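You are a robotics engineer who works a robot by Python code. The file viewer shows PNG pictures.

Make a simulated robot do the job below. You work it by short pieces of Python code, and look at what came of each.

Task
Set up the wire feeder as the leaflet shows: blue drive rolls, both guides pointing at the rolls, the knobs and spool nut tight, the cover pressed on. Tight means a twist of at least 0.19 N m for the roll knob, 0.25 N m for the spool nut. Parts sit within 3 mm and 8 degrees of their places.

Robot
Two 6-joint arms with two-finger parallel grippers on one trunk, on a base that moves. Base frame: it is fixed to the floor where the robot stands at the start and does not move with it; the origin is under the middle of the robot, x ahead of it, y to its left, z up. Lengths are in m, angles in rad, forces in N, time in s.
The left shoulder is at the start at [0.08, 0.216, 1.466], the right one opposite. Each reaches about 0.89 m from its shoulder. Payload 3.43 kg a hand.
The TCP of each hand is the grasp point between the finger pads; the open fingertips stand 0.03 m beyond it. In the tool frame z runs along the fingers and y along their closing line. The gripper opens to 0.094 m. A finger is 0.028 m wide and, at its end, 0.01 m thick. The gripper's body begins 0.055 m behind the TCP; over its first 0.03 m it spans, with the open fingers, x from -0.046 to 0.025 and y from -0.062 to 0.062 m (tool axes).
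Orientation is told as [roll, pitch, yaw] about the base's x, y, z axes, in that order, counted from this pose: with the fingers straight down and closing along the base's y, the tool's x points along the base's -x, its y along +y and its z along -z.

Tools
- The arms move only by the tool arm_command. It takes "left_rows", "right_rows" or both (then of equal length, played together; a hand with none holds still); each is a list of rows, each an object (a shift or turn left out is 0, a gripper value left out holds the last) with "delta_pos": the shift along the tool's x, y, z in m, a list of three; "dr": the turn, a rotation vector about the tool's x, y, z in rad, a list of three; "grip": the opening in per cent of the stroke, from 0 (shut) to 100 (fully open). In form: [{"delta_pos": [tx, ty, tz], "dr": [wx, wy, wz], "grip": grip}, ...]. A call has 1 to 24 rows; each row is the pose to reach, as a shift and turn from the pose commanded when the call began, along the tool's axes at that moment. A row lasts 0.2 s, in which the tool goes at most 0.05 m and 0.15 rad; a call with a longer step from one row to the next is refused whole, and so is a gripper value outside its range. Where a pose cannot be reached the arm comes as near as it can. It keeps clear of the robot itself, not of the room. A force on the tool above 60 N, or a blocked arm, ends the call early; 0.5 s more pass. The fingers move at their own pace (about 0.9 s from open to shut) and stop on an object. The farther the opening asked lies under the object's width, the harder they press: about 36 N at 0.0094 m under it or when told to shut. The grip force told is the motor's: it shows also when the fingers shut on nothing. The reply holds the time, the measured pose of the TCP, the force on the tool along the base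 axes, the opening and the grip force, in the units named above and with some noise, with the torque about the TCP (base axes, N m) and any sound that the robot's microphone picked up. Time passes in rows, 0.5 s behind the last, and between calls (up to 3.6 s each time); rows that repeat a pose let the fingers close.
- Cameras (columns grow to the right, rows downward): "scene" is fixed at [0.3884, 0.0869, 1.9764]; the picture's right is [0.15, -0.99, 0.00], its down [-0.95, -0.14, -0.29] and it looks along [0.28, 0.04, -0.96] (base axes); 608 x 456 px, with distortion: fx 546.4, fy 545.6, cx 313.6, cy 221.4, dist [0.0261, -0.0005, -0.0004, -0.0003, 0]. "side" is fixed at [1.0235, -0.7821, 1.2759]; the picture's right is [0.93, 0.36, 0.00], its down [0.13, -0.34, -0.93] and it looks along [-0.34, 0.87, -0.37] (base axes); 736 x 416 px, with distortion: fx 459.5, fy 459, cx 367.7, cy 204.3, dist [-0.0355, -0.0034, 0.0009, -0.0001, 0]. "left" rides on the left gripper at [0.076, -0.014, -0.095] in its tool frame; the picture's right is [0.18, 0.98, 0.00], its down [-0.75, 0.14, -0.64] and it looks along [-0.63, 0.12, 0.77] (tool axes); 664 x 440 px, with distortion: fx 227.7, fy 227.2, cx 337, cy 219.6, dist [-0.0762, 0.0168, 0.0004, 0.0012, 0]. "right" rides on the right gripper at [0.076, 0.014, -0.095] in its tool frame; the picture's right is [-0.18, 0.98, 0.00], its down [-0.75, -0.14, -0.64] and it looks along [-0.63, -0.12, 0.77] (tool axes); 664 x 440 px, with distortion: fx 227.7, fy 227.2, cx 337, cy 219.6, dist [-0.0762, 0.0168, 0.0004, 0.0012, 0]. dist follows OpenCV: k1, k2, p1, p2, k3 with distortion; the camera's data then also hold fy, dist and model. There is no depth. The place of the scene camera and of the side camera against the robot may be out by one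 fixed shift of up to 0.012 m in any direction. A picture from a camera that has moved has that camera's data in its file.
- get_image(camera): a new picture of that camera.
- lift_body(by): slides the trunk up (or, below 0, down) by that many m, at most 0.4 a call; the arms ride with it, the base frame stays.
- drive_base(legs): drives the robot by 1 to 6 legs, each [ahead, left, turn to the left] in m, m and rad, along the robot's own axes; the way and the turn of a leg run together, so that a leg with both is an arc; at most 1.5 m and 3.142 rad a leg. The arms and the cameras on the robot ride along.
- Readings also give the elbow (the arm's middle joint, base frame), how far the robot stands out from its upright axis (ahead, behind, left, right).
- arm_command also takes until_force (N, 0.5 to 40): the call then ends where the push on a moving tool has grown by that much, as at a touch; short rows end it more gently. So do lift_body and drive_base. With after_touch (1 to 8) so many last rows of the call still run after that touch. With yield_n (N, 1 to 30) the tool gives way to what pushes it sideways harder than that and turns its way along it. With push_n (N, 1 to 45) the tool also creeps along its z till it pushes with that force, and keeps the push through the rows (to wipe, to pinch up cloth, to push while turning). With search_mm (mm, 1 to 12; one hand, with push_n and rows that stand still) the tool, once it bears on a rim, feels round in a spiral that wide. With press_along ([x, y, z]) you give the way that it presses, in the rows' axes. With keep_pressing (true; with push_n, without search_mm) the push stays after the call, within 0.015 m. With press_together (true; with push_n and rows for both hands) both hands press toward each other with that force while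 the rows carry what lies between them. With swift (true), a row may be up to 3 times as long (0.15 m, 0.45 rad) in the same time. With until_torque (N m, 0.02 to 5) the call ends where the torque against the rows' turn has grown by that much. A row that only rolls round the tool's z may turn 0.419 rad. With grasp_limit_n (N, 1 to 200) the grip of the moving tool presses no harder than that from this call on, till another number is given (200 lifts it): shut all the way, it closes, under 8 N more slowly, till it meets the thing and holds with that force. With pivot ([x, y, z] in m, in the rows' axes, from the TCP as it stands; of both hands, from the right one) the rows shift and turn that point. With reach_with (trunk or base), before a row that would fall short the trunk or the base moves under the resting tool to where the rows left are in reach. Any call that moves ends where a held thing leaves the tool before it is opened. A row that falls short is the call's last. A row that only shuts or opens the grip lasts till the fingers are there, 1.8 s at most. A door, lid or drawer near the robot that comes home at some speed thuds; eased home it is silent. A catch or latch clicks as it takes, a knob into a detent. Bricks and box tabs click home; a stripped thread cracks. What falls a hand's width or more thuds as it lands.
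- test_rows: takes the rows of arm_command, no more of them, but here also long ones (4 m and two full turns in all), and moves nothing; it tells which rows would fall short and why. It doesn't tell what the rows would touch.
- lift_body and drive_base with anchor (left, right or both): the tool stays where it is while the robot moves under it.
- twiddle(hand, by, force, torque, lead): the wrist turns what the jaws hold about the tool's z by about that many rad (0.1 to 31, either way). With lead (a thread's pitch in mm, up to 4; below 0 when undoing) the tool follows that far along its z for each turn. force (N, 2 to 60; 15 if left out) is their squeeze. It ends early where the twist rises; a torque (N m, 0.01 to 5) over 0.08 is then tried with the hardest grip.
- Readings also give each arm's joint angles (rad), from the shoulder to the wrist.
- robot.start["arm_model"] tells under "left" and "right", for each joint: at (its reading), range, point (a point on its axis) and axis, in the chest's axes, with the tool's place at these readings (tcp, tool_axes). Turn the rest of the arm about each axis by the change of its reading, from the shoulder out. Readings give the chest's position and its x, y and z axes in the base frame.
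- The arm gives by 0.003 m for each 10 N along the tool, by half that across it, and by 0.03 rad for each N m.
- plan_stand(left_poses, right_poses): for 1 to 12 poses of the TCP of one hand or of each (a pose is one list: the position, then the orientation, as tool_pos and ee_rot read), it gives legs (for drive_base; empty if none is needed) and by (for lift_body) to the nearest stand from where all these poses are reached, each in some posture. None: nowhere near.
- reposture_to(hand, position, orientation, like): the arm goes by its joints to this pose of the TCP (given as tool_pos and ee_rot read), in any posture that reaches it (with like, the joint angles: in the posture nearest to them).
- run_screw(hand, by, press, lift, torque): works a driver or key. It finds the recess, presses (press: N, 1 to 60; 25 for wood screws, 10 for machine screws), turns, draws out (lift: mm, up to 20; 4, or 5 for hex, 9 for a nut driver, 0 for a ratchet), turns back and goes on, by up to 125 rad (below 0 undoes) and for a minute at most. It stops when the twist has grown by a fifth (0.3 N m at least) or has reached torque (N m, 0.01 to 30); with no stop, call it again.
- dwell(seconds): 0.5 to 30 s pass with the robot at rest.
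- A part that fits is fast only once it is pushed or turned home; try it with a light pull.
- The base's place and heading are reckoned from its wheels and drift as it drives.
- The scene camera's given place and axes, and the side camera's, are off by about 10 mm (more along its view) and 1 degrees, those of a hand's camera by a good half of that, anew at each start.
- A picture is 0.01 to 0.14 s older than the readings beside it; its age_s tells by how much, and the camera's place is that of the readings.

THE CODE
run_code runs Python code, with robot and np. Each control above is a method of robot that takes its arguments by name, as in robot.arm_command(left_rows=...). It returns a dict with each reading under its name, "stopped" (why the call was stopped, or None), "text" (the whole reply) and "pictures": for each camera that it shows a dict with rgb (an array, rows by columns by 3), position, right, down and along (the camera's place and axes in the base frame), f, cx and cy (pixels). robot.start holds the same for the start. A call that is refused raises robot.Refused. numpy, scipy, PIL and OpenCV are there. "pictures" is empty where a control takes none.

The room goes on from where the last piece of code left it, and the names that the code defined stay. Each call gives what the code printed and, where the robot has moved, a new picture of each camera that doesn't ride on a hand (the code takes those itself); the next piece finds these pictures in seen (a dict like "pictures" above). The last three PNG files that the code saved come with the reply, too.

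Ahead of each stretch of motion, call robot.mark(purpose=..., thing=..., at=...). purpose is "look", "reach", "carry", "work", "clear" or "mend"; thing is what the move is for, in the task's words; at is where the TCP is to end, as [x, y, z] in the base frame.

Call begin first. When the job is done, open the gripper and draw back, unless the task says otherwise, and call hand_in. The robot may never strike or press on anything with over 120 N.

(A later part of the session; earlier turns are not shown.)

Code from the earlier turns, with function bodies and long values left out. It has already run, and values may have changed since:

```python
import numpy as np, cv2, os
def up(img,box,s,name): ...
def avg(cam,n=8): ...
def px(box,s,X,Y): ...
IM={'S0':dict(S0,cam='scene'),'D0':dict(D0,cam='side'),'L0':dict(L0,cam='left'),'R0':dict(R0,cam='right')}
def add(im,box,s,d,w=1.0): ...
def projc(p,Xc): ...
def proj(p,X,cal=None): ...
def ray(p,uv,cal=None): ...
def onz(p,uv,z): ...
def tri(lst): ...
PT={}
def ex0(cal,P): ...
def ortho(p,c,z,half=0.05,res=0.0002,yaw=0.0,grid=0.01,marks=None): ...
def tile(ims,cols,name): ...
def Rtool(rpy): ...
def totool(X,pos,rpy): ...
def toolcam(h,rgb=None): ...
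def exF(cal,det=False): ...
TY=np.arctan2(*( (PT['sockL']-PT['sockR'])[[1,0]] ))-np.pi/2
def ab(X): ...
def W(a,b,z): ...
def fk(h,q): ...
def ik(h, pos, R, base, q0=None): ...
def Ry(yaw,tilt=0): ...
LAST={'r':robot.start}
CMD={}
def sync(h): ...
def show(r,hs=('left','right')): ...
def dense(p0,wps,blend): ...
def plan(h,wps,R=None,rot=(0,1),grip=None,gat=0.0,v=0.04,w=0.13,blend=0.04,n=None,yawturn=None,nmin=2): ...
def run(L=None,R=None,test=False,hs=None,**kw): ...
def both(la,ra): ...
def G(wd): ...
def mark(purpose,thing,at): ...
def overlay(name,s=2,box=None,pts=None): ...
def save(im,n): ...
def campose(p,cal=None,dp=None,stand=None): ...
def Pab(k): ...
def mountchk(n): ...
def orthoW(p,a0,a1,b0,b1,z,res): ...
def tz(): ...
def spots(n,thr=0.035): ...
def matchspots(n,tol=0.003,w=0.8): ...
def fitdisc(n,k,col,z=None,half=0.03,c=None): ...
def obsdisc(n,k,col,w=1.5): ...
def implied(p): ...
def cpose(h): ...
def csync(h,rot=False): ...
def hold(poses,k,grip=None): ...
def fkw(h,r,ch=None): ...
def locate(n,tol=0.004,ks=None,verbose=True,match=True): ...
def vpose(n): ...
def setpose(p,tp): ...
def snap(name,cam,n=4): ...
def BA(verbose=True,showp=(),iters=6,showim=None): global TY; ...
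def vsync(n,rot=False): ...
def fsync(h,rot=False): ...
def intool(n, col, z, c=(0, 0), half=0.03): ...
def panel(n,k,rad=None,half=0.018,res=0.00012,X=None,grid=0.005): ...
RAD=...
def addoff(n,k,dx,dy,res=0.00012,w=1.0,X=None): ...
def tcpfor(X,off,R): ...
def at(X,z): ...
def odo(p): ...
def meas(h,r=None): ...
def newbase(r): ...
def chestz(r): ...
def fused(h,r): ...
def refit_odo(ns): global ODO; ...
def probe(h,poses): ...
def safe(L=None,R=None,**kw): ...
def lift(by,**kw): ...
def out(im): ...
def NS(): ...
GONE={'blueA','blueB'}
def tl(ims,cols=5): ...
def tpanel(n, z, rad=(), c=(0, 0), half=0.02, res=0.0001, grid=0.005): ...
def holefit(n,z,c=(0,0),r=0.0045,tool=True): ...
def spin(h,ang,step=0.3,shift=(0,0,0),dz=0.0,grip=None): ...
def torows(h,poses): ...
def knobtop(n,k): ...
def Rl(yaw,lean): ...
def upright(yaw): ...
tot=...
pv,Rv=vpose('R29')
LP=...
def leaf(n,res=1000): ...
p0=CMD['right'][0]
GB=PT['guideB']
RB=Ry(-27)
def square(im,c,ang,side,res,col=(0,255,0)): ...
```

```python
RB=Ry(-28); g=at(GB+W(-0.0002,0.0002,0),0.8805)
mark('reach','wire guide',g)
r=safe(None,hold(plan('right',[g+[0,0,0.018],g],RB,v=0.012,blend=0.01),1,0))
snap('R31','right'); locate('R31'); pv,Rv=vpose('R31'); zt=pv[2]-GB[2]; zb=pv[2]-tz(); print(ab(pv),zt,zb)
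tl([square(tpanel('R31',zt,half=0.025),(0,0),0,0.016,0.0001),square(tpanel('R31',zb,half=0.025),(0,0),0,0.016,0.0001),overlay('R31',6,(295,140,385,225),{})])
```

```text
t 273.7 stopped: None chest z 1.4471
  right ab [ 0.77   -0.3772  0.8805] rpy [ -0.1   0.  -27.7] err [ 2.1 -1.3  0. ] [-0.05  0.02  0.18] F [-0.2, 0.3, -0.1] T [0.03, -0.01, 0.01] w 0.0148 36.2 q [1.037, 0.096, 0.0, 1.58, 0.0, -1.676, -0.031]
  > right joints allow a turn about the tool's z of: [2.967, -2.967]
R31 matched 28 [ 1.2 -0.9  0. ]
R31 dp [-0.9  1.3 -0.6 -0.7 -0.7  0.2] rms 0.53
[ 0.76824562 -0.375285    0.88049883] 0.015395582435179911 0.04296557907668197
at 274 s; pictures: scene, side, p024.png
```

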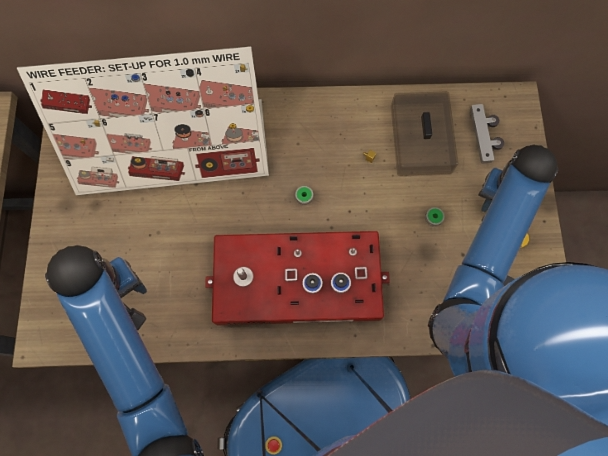

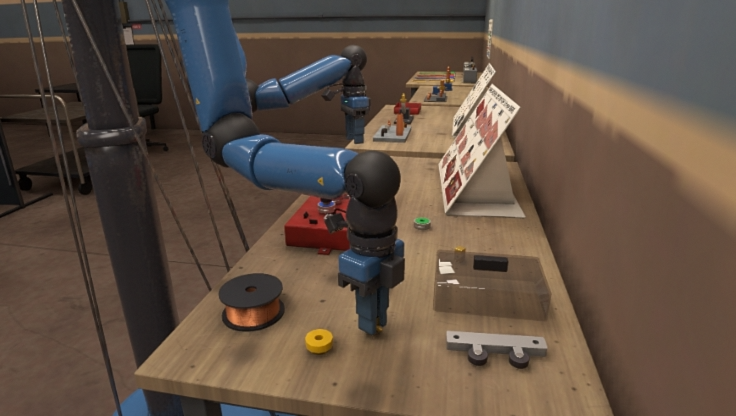

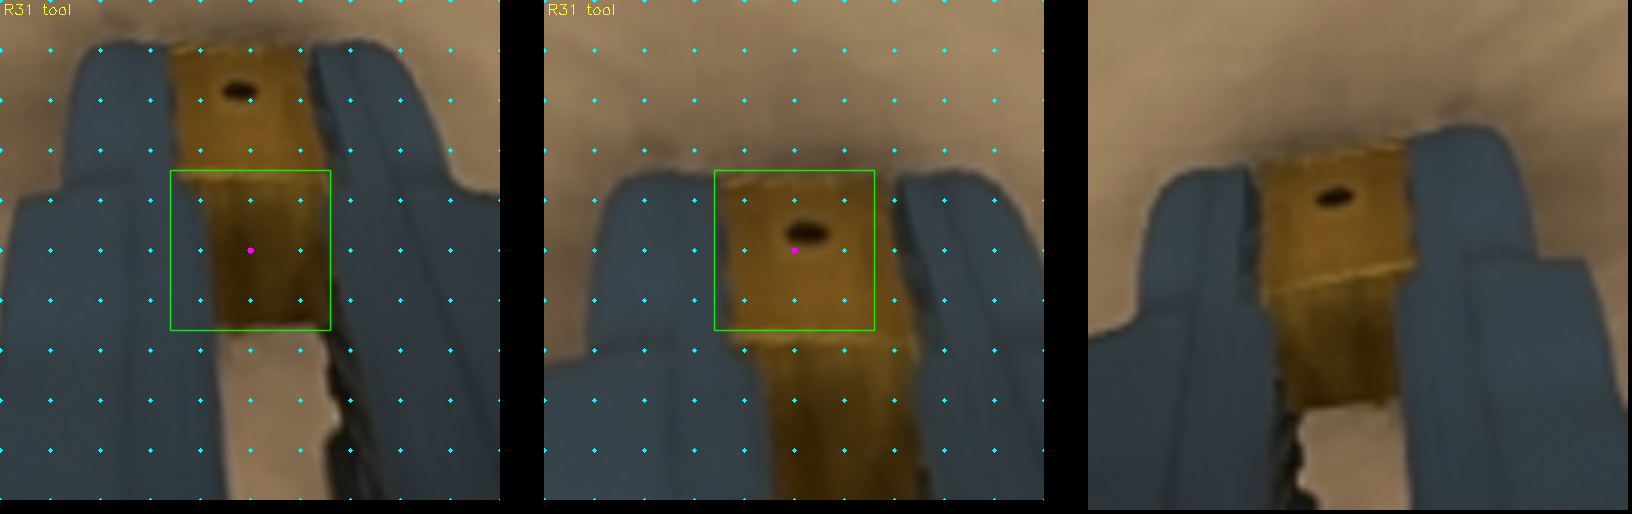

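```python
GONE.add('guideB'); vsync('R31',True); offG=np.array([0,-0.0002,zb]); RS=Ry(-90); SL=PT['sockL']; p0=CMD['right'][0]
ph=tcpfor(at(SL,SL[2]+0.011),offG,RS)
mark('carry','wire guide',ph)
r=safe(None,plan('right',[p0+[0,0,0.07],W(0.735,-0.15,0.975),W(0.665,0.04,0.975),ph+[0,0,0.016],ph],RS,rot=(0.12,0.85),blend=0.03))
snap('R32','right'); locate('R32')
out(overlay('R32',pts=NS())); tl([square(tpanel('R32',zt,half=0.018,res=0.00012),(0,0),0,0.0153,0.00012),square(panel('R32','sockL'),(0,0),0,0.0234,0.00012),panel('R32','pinLB',[0.008]),panel('R32','pinLT',[0.003]),panel('R32','spB',[0.02],0.022,0.00015),panel('R32','spT',[0.005]),panel('R32','pinRB',[0.008]),panel('R32','pinRT',[0.003])],4)
```

```text
R31 vis [ 0.7682 -0.3753  0.8805] minus cmd [ 0.4  0.6 -0. ] mrad [-0.9 -0.7  3.3]
t 277.4 stopped: None chest z 1.4471
  right ab [0.6266 0.0547 0.9499] rpy [ -0.2   0.2 -90. ] err [ 1.2 -2.   0.7] [ 0.14  0.2  -0.1 ] F [-0.2, 0.0, -0.5] T [0.01, 0.02, 0.0] w 0.0147 36.2 q [-0.354, -0.106, 0.0, 2.023, 0.003, -1.916, 2.449]
  > right joints allow a turn about the tool's z of: [0.524, -5.411]
R32 matched 26 [ 0.5 -2.2  0. ]
R32 dp [ 0.7  1.3 -0.6  0.5  0.7  1.1] rms 0.52
at 277 s; pictures: scene, side, p025.png, p026.png
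```

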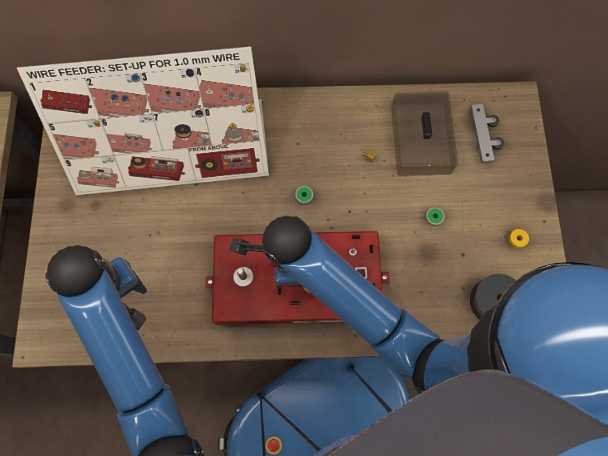

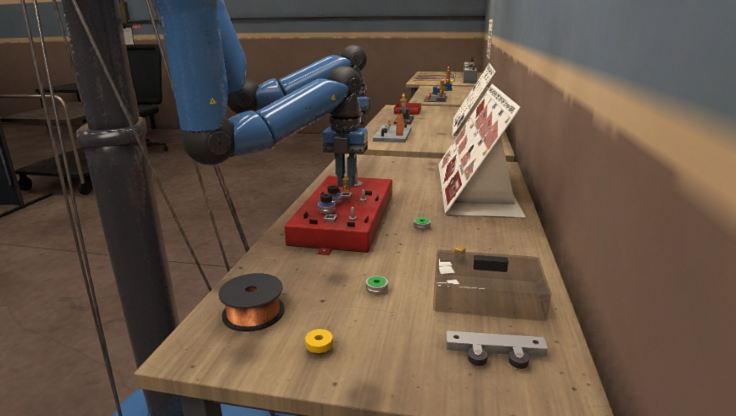

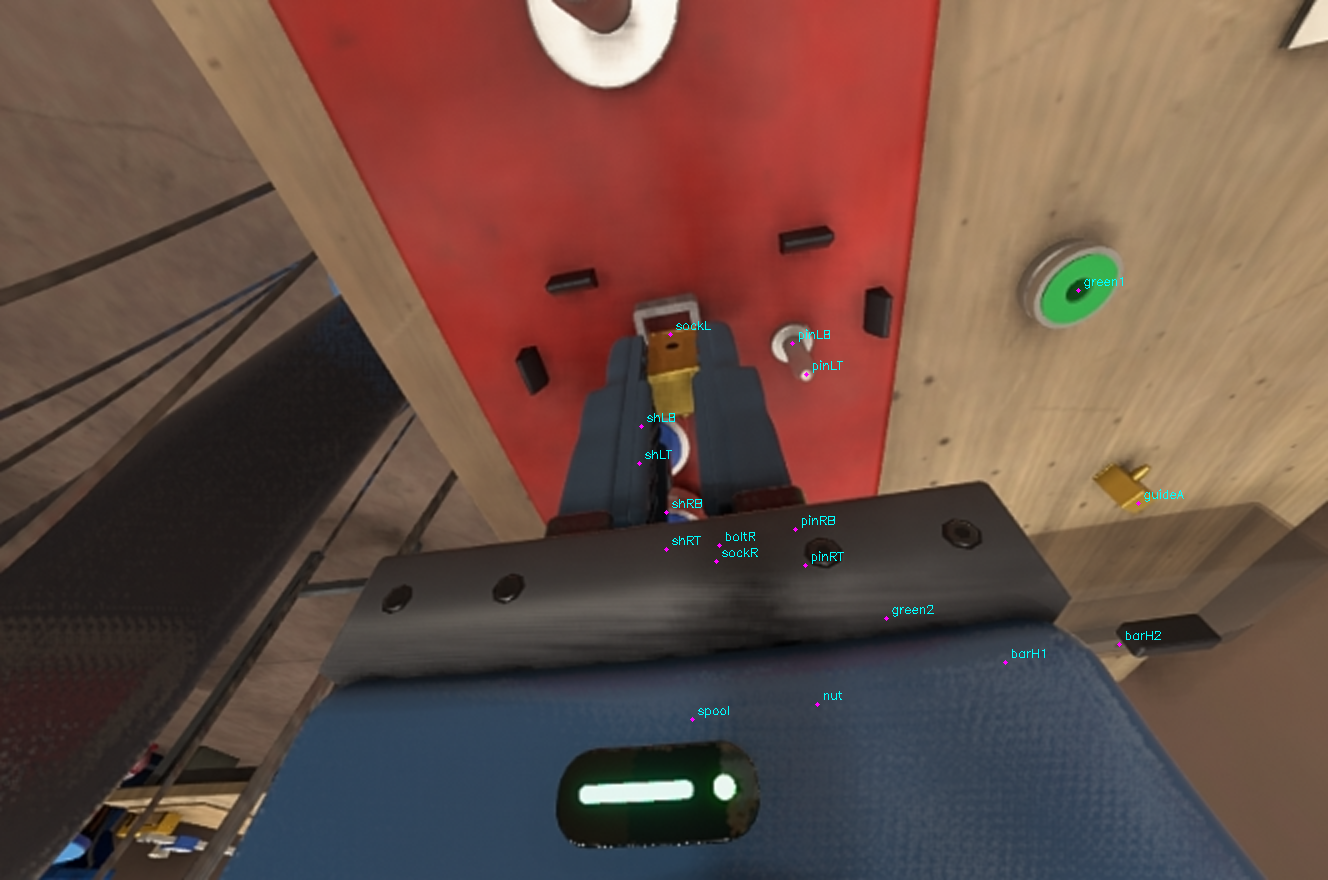

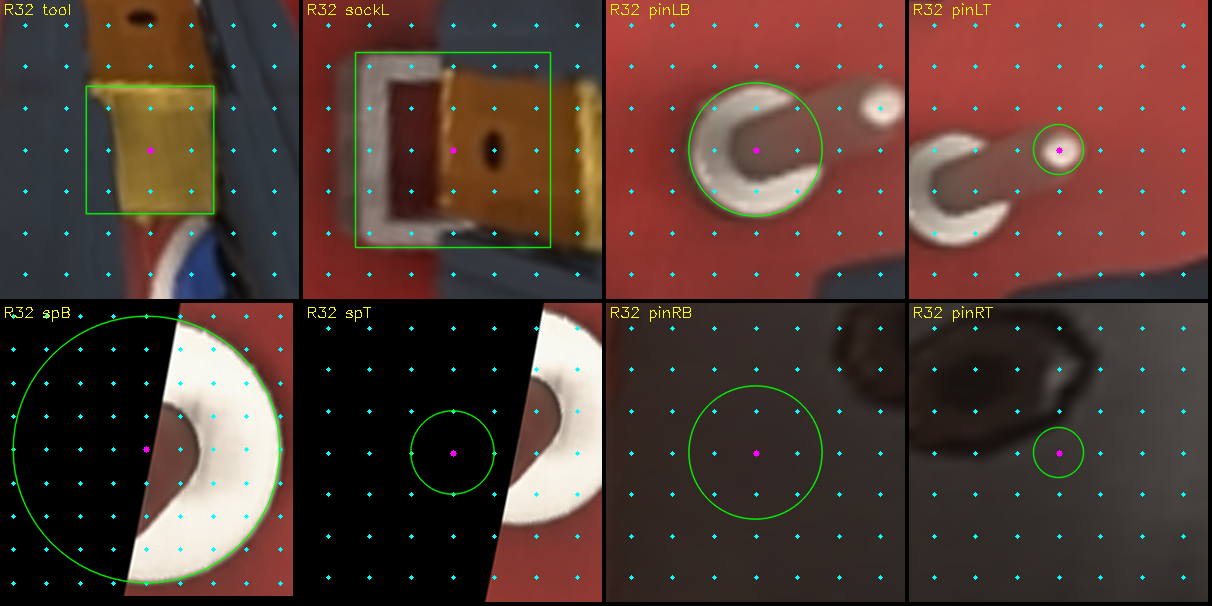

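```python
addoff('R32','sockL',1,0,w=2); addoff('R32','pinLB',0,0,w=2); addoff('R32','pinLT',1,-1,w=2); addoff('R32','spB',1.5,0.5,res=0.00015,w=2); locate('R32',match=False)
vsync('R32',True); offG=np.array([0.0002,-0.0001,zb])
p2=tcpfor(at(SL,SL[2]+0.004),offG,RS); p3=tcpfor(at(SL,0.884),offG,RS)
mark('carry','wire guide',tcpfor(at(SL,0.888),offG,RS))
r=safe(None,plan('right',[p2,p3],RS,v=0.003,blend=0.002),until_force=7)
snap('R33','right'); locate('R33'); pv,Rv=vpose('R33'); print('guide bottom',ab(pv+Rv@offG),ab(SL))
tl([square(tpanel('R33',zt,half=0.025),(0,0),0,0.0153,0.0001),overlay('R33',6,(295,140,385,225),{})])
```

```text
R32 dp [ 0.8  1.6 -0.5  0.3  0.9  0.6] rms 0.48
R32 vis [0.6276 0.0563 0.9498] minus cmd [ 2.2 -0.5  0.6] mrad [ 2.7  3.  -2. ]
t 280.1 stopped: stopped in row 10 (right hand): the force on the tool changed by as much as was asked; the commanded pose now lies on the row's line, as far along as the tool got chest z 1.447
  right ab [0.6249 0.0542 0.9306] rpy [  0.3   0.  -89.9] err [-0.4 -2.4  3.6] [ 0.04 -0.28  0.02] F [1.0, -1.2, 0.8] T [-0.03, 0.0, -0.02] w 0.0147 36.0 q [-0.367, -0.122, 0.0, 1.977, -0.003, -1.852, 2.457]
  > right joints allow a turn about the tool's z of: [0.524, -5.411]
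  > stopped in row 10 (right hand): the force on the tool changed by as much as was asked; the commanded pose now lies on the row's line, as far along as the tool got
R33 matched 28 [-0.9 -1.8 -0. ]
R33 dp [ 1.2  1.6 -0.2 -0.4  0.1  0.1] rms 0.25
guide bottom [0.62530979 0.05677783 0.88777545] [0.62518908 0.05677948 0.89522651]
at 280 s; pictures: scene, side, p027.png
```

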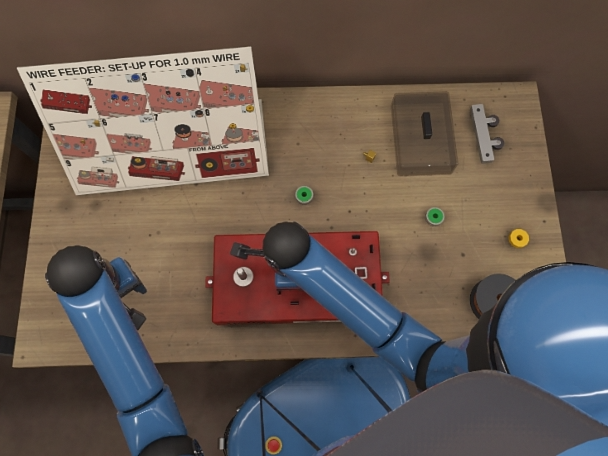

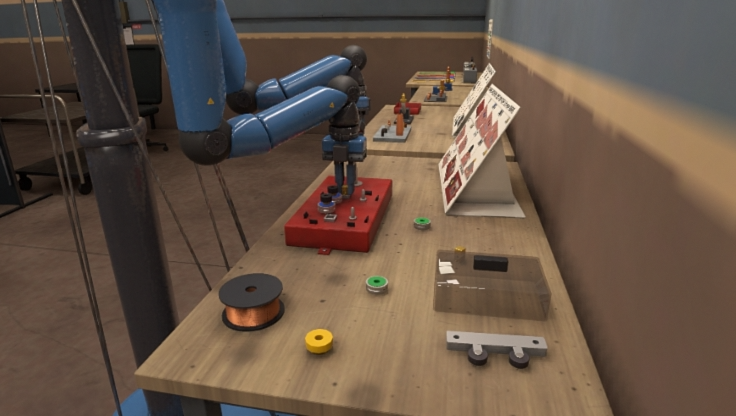

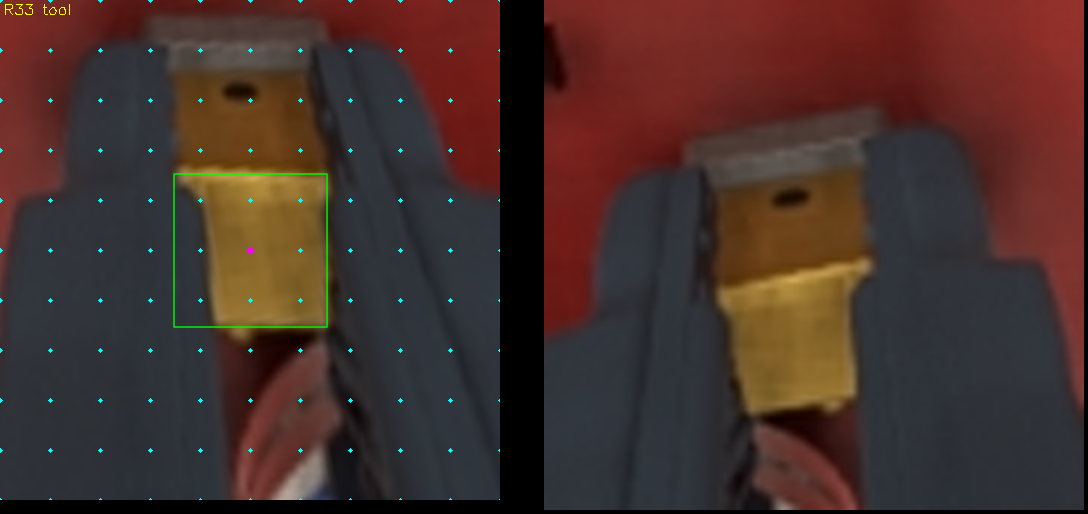

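```python
vsync('R33',False); p,R=CMD['right']; zin=p[2]
mark('work','wire guide',p)
r=safe(None,plan('right',[p-[0,0,0.007]],v=0.002),until_force=18)
snap('R34','right'); locate('R34'); pv,Rv=vpose('R34'); print('guide bottom',ab(pv+Rv@offG))
tl([square(tpanel('R34',zt,half=0.025),(0,0),0,0.0153,0.0001),overlay('R34',6,(295,140,385,225),{})])
```

```text
R33 vis [0.6252 0.0566 0.9307] minus cmd [-0.1 -0.   3.8] mrad [ 0.8 -4.3  0.4]
t 282.0 stopped: stopped in row 6 (right hand): the force on the tool changed by as much as was asked; the commanded pose now lies on the row's line, as far along as the tool got chest z 1.4469
  right ab [0.6251 0.0542 0.9306] rpy [  0.3   0.  -89.9] err [-0.1 -2.4  6.9] [ 0.04 -0.28  0.02] F [1.7, 0.0, 0.8] T [0.0, 0.01, 0.0] w 0.0147 35.8 q [-0.365, -0.122, 0.0, 1.976, -0.005, -1.85, 2.457]
  > right joints allow a turn about the tool's z of: [0.524, -5.411]
  > stopped in row 6 (right hand): the force on the tool changed by as much as was asked; the commanded pose now lies on the row's line, as far along as the tool got
R34 matched 26 [-0.2 -2.4  0. ]
R34 dp [ 0.7  2.2 -0.1 -0.5  1.   0.7] rms 0.58
guide bottom [0.62571952 0.0571134  0.88762714]
at 282 s; pictures: scene, side, p028.png
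```

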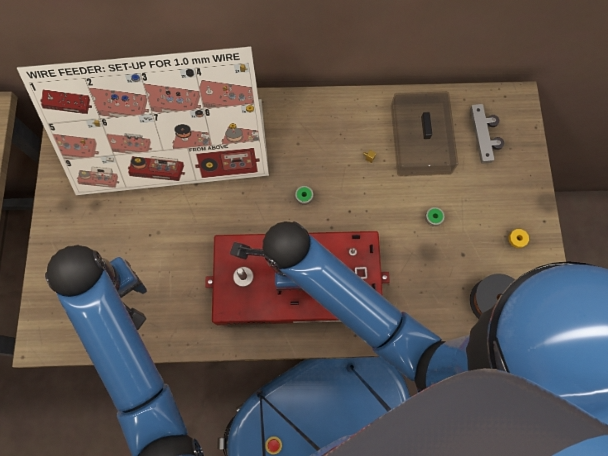

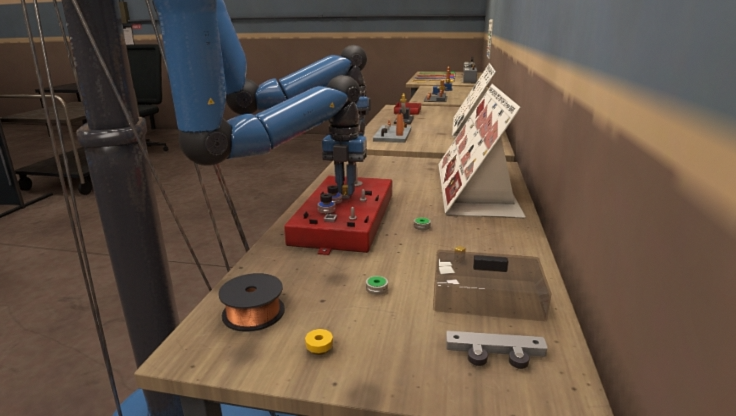

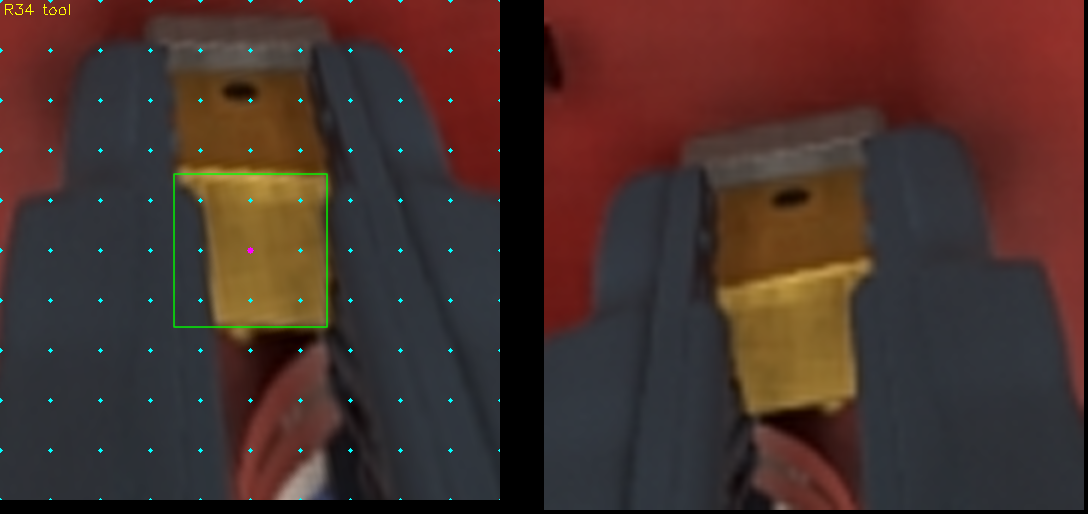

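```python
vsync('R34',True); p,R=CMD['right']; GA=PT['guideA']; RA=Ry(-122)
mark('clear','wire guide',p+[0,0,0.04])
r=run(None,[(p,R,G(0.028))])
mark('reach','wire guide',at(GA,0.8805))
r=safe(None,plan('right',[p+[0,0,0.042],W(0.76,-0.03,0.975),at(GA,0.955),at(GA,0.91)],RA,rot=(0.15,0.85),grip=G(0.036),gat=0.3,blend=0.025))
snap('R35','right'); locate('R35'); vsync('R35',True)
out(overlay('R35',pts=NS())); tl([square(panel('R35','guideA',[],0.025,0.0001),(0,0),58,0.0153,0.0001),overlay('R35',8,(305,130,375,195),{})])
```

```text
R34 vis [0.6256 0.0569 0.9306] minus cmd [0.4 0.4 6.9] mrad [ 0.5 -5.  -0.9]
t 282.8 stopped: None chest z 1.4471
  right ab [0.625  0.0543 0.9302] rpy [  0.5   0.  -89.9] err [-0.6 -2.6 -0.4] [ 0.04 -0.17  0.07] F [0.0, -0.9, -0.3] T [0.0, -0.02, -0.01] w 0.028 0.0 q [-0.367, -0.122, 0.0, 1.976, -0.005, -1.848, 2.457]
  > right joints allow a turn about the tool's z of: [0.524, -5.411]
t 285.6 stopped: None chest z 1.4471
  right ab [ 0.8959 -0.1232  0.9095] rpy [-3.000e-01 -1.000e-01 -1.215e+02] err [-0.2  0.6 -0.5] [0.01 0.31 0.39] F [0.0, -0.2, 0.0] T [0.04, 0.01, 0.02] w 0.0362 0.0 q [0.394, 0.328, 0.0, 1.353, 0.002, -1.686, 2.251]
  > right joints allow a turn about the tool's z of: [0.698, -5.236]
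R35 matched 35 [-0.7 -1.2  0. ]
R35 dp [ 1.1  0.8 -0.7 -0.1  0.4 -0.6] rms 0.7
R35 vis [ 0.8963 -0.1228  0.9083] minus cmd [ 0.2  1.  -1.7] mrad [0.4 5.6 4.8]
at 286 s; pictures: scene, side, p029.png, p030.png
```

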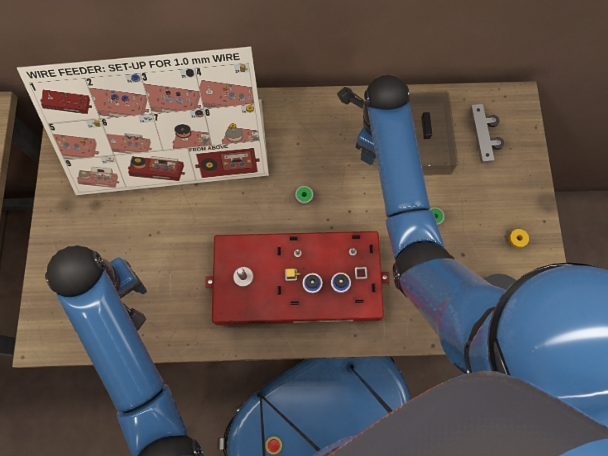

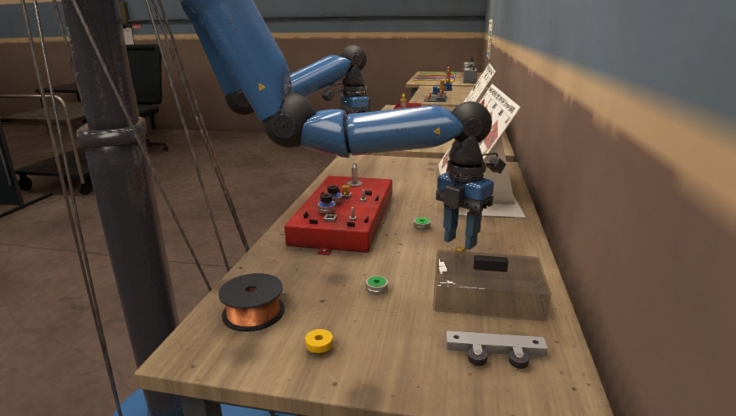

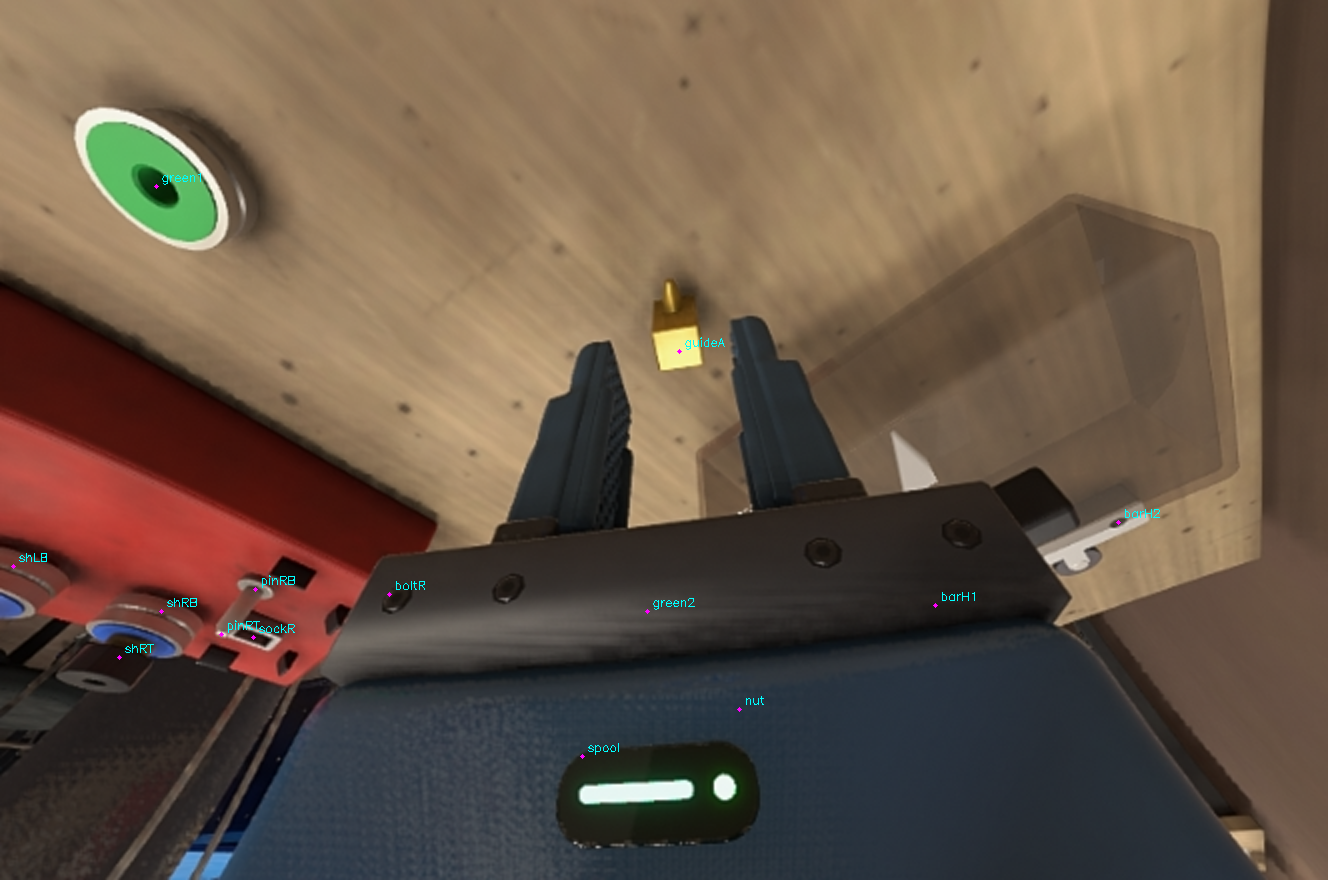

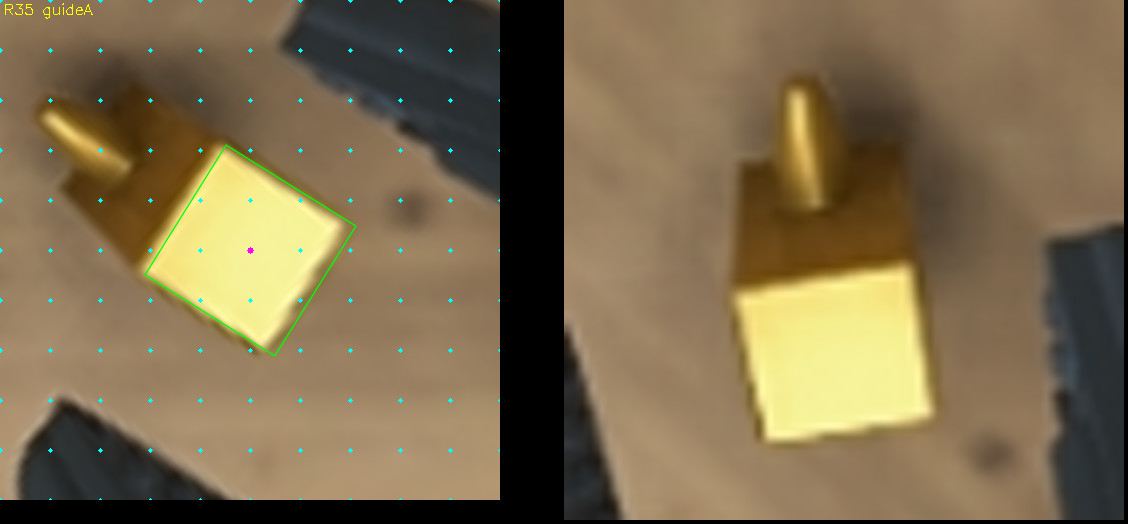

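```python
RA=Ry(-123); g=at(GA+W(0.00015,0.0005,0),0.8805)
mark('reach','wire guide',g)
r=safe(None,hold(plan('right',[g+[0,0,0.018],g],RA,v=0.012,blend=0.01),1,0))
snap('R36','right'); locate('R36'); pv,Rv=vpose('R36'); zt=pv[2]-GA[2]; zb=pv[2]-tz(); print(ab(pv),zt,zb)
assert 0.013<r['right_width']<0.017
GONE.add('guideA'); vsync('R36',True); offG=np.array([0,-0.0001,zb]); SR=PT['sockR']; p0=CMD['right'][0]
ph=tcpfor(at(SR,SR[2]+0.011),offG,RS)
mark('carry','wire guide',ph)
r=safe(None,plan('right',[p0+[0,0,0.06],W(0.74,-0.105,0.972),ph+W(0.005,-0.003,0.02),ph],RS,rot=(0.15,0.85),blend=0.025))
snap('R37','right'); locate('R37')
out(overlay('R37',pts=NS())); tl([square(tpanel(n,zt,half=0.018,res=0.00012),(0,0),0,0.0153,0.00012) for n in('R36','R37')]+[square(panel('R37','sockR'),(0,0),0,0.0234,0.00012),panel('R37','pinRB',[0.008]),panel('R37','pinRT',[0.003]),panel('R37','shRT',[0.0125,0.0045],X=at(PT['shRT'],0.9265))],3)
```

```text
t 287.8 stopped: None chest z 1.4471
  right ab [ 0.8952 -0.1238  0.8816] rpy [ 1.000e-01  0.000e+00 -1.229e+02] err [-1.  -0.5  1.1] [-0.02 -0.05  0.07] F [0.7, 0.8, 1.4] T [-0.02, 0.0, 0.0] w 0.0151 36.3 q [0.396, 0.328, 0.0, 1.267, 0.002, -1.593, 2.272]
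  > right joints allow a turn about the tool's z of: [0.698, -5.236]
R36 matched 32 [-0.3 -1.8  0. ]
R36 dp [ 0.8  1.1 -1.1 -1.2  2.2 -0.2] rms 0.58
[ 0.89584375 -0.12335463  0.88042292] 0.015348389644675553 0.04288967331268234
R36 vis [ 0.8958 -0.1234  0.8804] minus cmd [-0.4 -0.  -0.1] mrad [ 0.6  0.8 -0.5]
t 290.4 stopped: None chest z 1.4469
  right ab [ 0.6242 -0.0831  0.948 ] rpy [  0.1  -0.1 -90. ] err [-0.9  0.2 -1.2] [-0.1  -0.13 -0.04] F [0.1, -0.6, -0.3] T [0.01, -0.01, -0.01] w 0.0151 36.0 q [0.042, -0.367, 0.0, 2.236, -0.002, -1.868, 2.051]
  > right joints allow a turn about the tool's z of: [0.873, -5.061]
R37 matched 41 [-0.6 -1.9  0. ]
R37 dp [ 0.9  2.  -0.2 -0.  -0.2 -0.4] rms 0.56
at 290 s; pictures: scene, side, p031.png, p032.png
```

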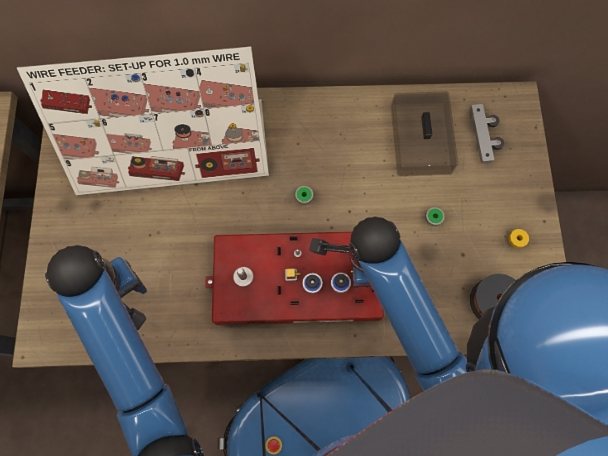

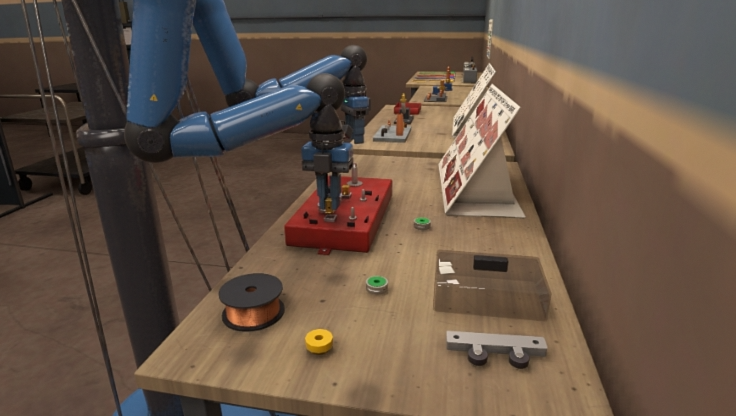

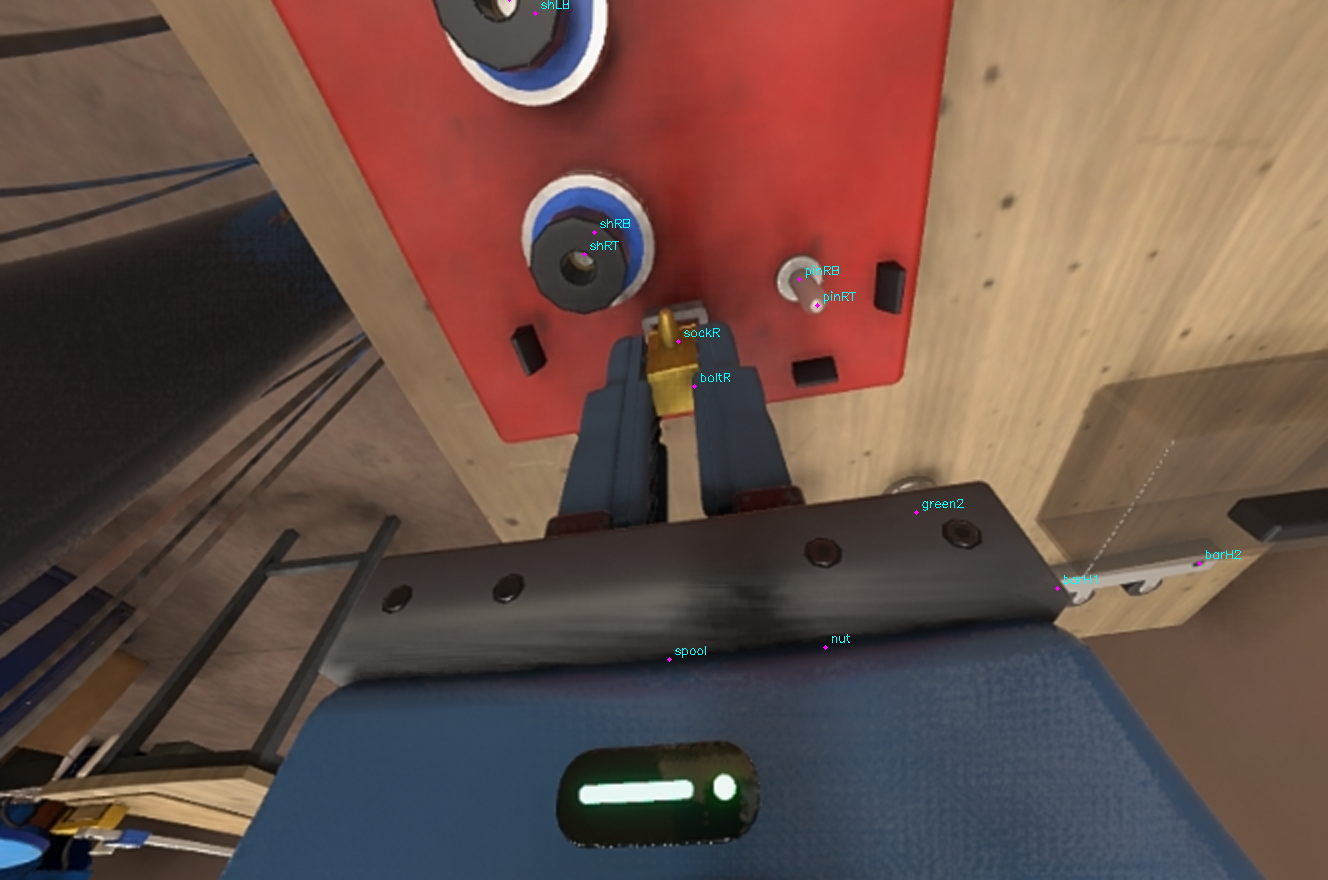

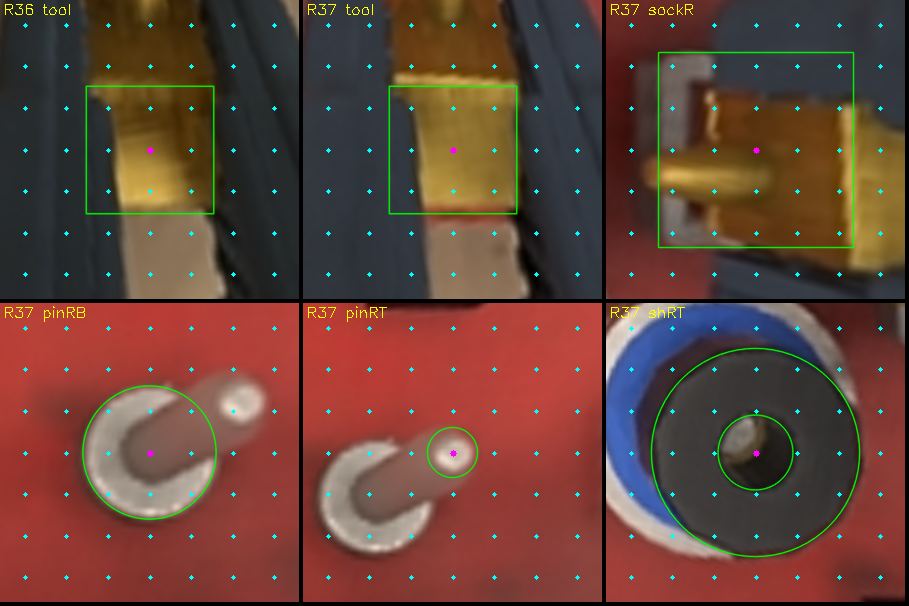

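```python
addoff('R37','sockR',1,1,w=2); addoff('R37','pinRB',0,-1,w=2); addoff('R37','pinRT',0,0,w=2); locate('R37',match=False)
vsync('R37',True); offG=np.array([0.001,-0.0001,zb]); RS2=Ry(-91.5)
p2=tcpfor(at(SR,SR[2]+0.004),offG,RS2); p3=tcpfor(at(SR,0.884),offG,RS2)
mark('carry','wire guide',tcpfor(at(SR,0.888),offG,RS2))
r=safe(None,plan('right',[p2,p3],RS2,rot=(0,0.3),v=0.003,blend=0.002),until_force=7)
snap('R38','right'); locate('R38'); pv,Rv=vpose('R38'); bot=pv+Rv@offG; print('guide bottom',ab(bot),ab(SR))
if bot[2]<0.89:
    vsync('R38',False); mark('work','wire guide',CMD['right'][0])
    r=safe(None,plan('right',[CMD['right'][0]-[0,0,0.007]],v=0.002),until_force=18)
    snap('R38','right'); locate('R38'); pv,Rv=vpose('R38'); print('guide bottom',ab(pv+Rv@offG))
tl([square(tpanel('R38',zt,half=0.025),(0,0),0,0.0153,0.0001),overlay('R38',6,(295,140,385,225),{})])
```

```text
R37 dp [ 0.8  1.9 -0.3  0.2 -0.7 -0.4] rms 0.54
R37 vis [ 0.6244 -0.0811  0.9477] minus cmd [-0.7  2.2 -1.4] mrad [-0.9 -2.9 -2.4]
t 292.6 stopped: stopped in row 8 (right hand): the force on the tool changed by as much as was asked; the commanded pose now lies on the row's line, as far along as the tool got chest z 1.4459
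  right ab [ 0.6245 -0.0869  0.9362] rpy [  0.2   0.4 -91.1] err [-0.5 -2.6  9.3] [ 0.42 -0.12  0.31] F [-0.4, 2.6, -1.3] T [0.1, 0.05, 0.03] w 0.0151 35.5 q [0.068, -0.377, 0.0, 2.208, 0.005, -1.824, 2.046]
  > right joints allow a turn about the tool's z of: [0.873, -5.061]
  > stopped in row 8 (right hand): the force on the tool changed by as much as was asked; the commanded pose now lies on the row's line, as far along as the tool got
R38 matched 41 [-0.5 -1.5  0. ]
R38 dp [ 0.6  2.1  0.1 -0.3  0.1 -0.8] rms 0.6
guide bottom [ 0.62551805 -0.083498    0.89377194] [ 0.62498971 -0.08323023  0.89527478]
at 293 s; pictures: scene, side, p033.png
```

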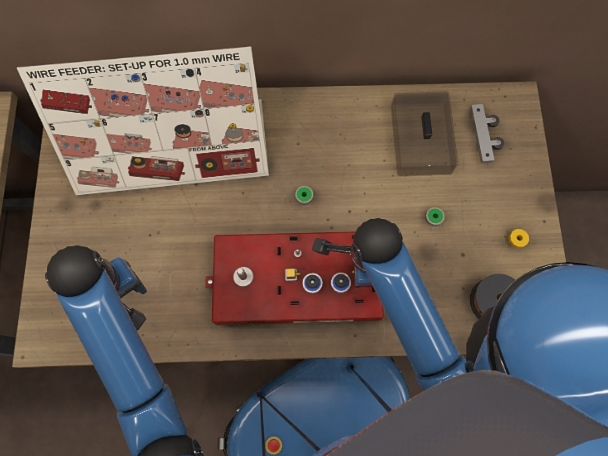

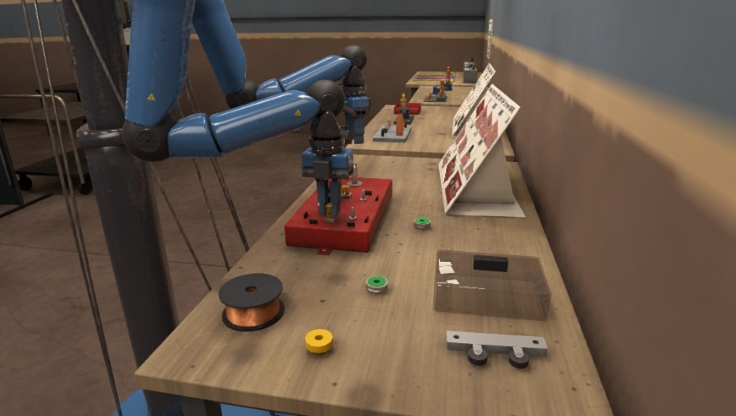

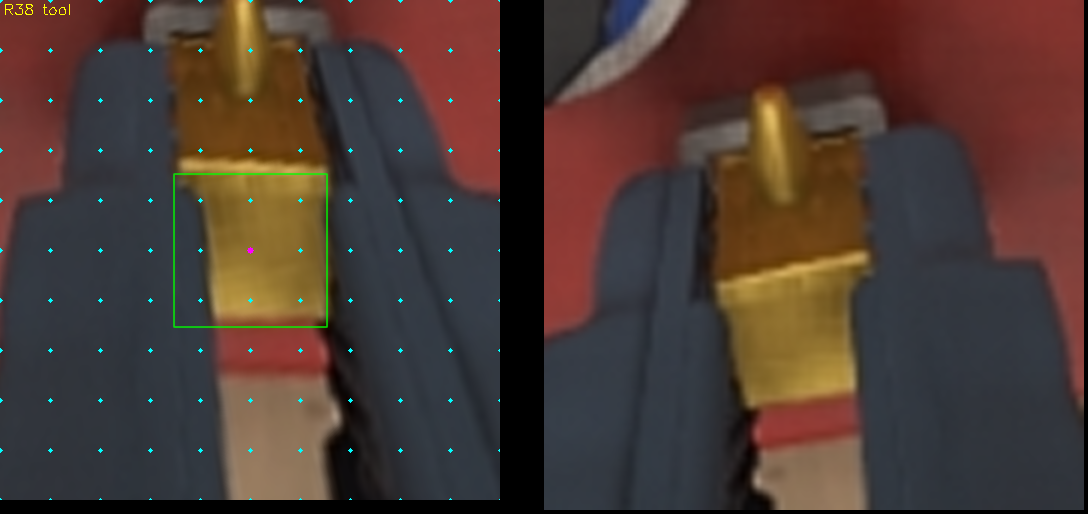

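```python
vsync('R38',False); p,R=CMD['right']; q=p+W(-0.0004,0.0008,0)
mark('carry','wire guide',at(q,0.9306))
r=safe(None,[(q,R,None)]+[(q-[0,0,0.002*i],R,None) for i in range(1,7)],until_force=12)
snap('R39','right'); locate('R39'); pv,Rv=vpose('R39'); bot=pv+Rv@offG; print('guide bottom',ab(bot),ab(SR))
tl([square(tpanel('R39',zt,half=0.025),(0,0),0,0.0153,0.0001),overlay('R39',6,(295,140,385,225),{})])
```

```text
R38 vis [ 0.6254 -0.0848  0.9367] minus cmd [ 0.4 -0.6  9.8] mrad [ 7.5 -2.8  4.1]
t 294.7 stopped: stopped in row 7 (right hand): the force on the tool changed by as much as was asked; the commanded pose now lies on the row's line, as far along as the tool got chest z 1.4459
  right ab [ 0.6246 -0.0856  0.9311] rpy [  0.2   0.1 -91.2] err [-0.4 -1.6  6.4] [ 0.09 -0.22  0.2 ] F [-0.4, 0.0, 0.9] T [0.02, 0.03, -0.01] w 0.0151 36.3 q [0.061, -0.377, 0.0, 2.189, 0.0, -1.806, 2.053]
  > right joints allow a turn about the tool's z of: [0.873, -5.061]
  > stopped in row 7 (right hand): the force on the tool changed by as much as was asked; the commanded pose now lies on the row's line, as far along as the tool got
R39 matched 41 [ 0.2 -1.7  0. ]
R39 dp [ 0.4  1.5 -0.1  0.1  0.8 -0.1] rms 0.39
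guide bottom [ 0.62549463 -0.08333275  0.88775154] [ 0.62498971 -0.08323023  0.89527478]
at 295 s; pictures: scene, side, p034.png
```

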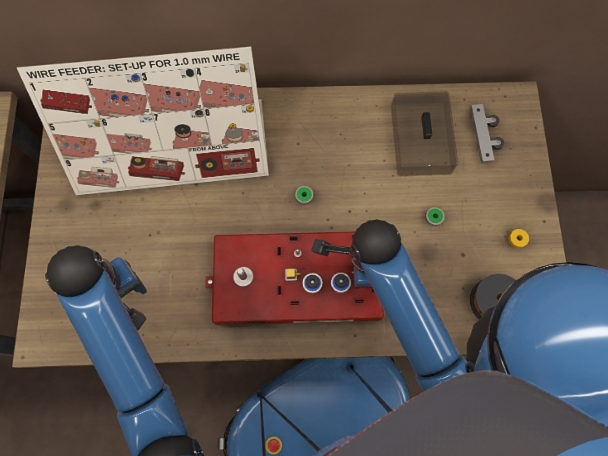

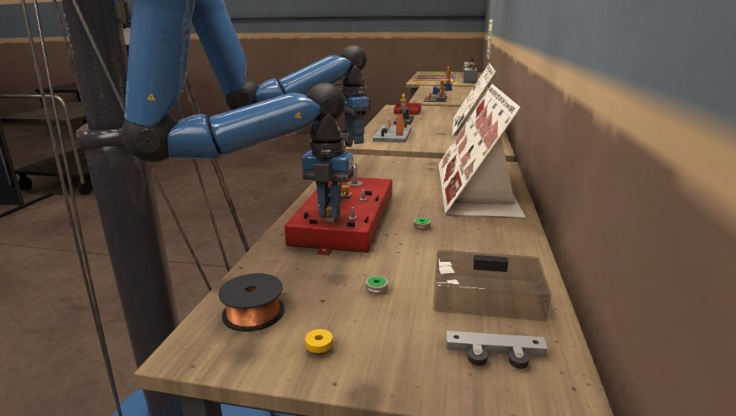

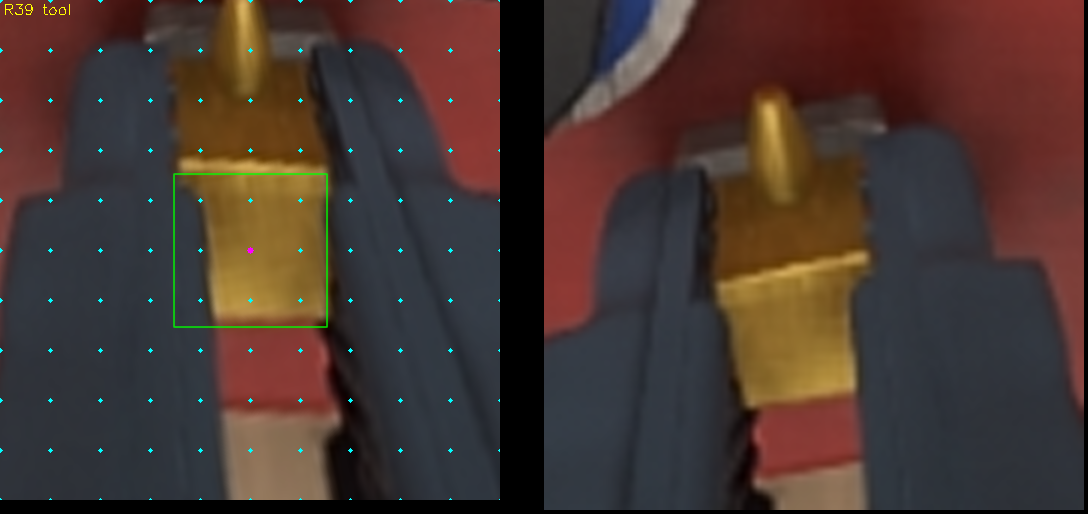

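```python
vsync('R39',True); p,R=CMD['right']; BC=(PT['barH1']+PT['barH2'])/2; d=ab(PT['barH2'])-ab(PT['barH1']); by=np.degrees(np.arctan2(d[1],d[0])); print(ab(BC),by,np.linalg.norm(d))
RBAR=Ry(by)
mark('clear','wire guide',p+[0,0,0.04])
r=run(None,[(p,R,G(0.028))])
mark('reach','pressure bar',at(BC,0.872))
r=safe(None,plan('right',[p+[0,0,0.042],W(0.76,-0.17,0.975),at(BC,0.96),at(BC,0.905)],RBAR,rot=(0.12,0.85),grip=G(0.034),gat=0.3,blend=0.03))
snap('R40','right'); locate('R40'); vsync('R40',True)
out(overlay('R40',pts=NS())); tl([ortho(IM['R40'],BC,BC[2],0.08,0.0002,TY+np.radians(by),0.005),overlay('R40',6,(270,90,410,240),{})])
```

```text
R39 vis [ 0.6254 -0.0844  0.9306] minus cmd [ 0.4 -0.4  6. ] mrad [ 3.1 -4.   3.3]
[ 0.94944512 -0.37873156  0.85155795] 4.216556046525428 0.112310439348344
t 295.4 stopped: None chest z 1.446
  right ab [ 0.6248 -0.0855  0.9309] rpy [  0.2   0.1 -91.2] err [-0.6 -1.   0.3] [-0.09  0.01  0.01] F [0.3, 0.3, 0.1] T [0.0, 0.07, 0.02] w 0.0282 0.2 q [0.061, -0.377, 0.0, 2.189, 0.0, -1.805, 2.053]
  > right joints allow a turn about the tool's z of: [0.873, -5.061]
t 299.7 stopped: None chest z 1.446
  right ab [ 0.9484 -0.3829  0.9042] rpy [-0.1  0.3  4.5] err [-1.  -4.1 -0.8] [-0.18  0.25  0.22] F [0.8, -0.7, 0.1] T [-0.01, 0.0, 0.06] w 0.0342 0.0 q [0.885, 0.632, 0.0, 0.846, -0.003, -1.48, -0.44]
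  > right joints allow a turn about the tool's z of: [3.316, -2.443]
R40 matched 21 [ 1.6 -0.   0. ]
R40 dp [-1.7  0.6 -0.  -0.7  1.3 -1.4] rms 1.32
R40 vis [ 0.9463 -0.3815  0.9043] minus cmd [-3.2 -2.8 -0.7] mrad [-3.3  4.2  1.1]
at 300 s; pictures: scene, side, p035.png, p036.png
```

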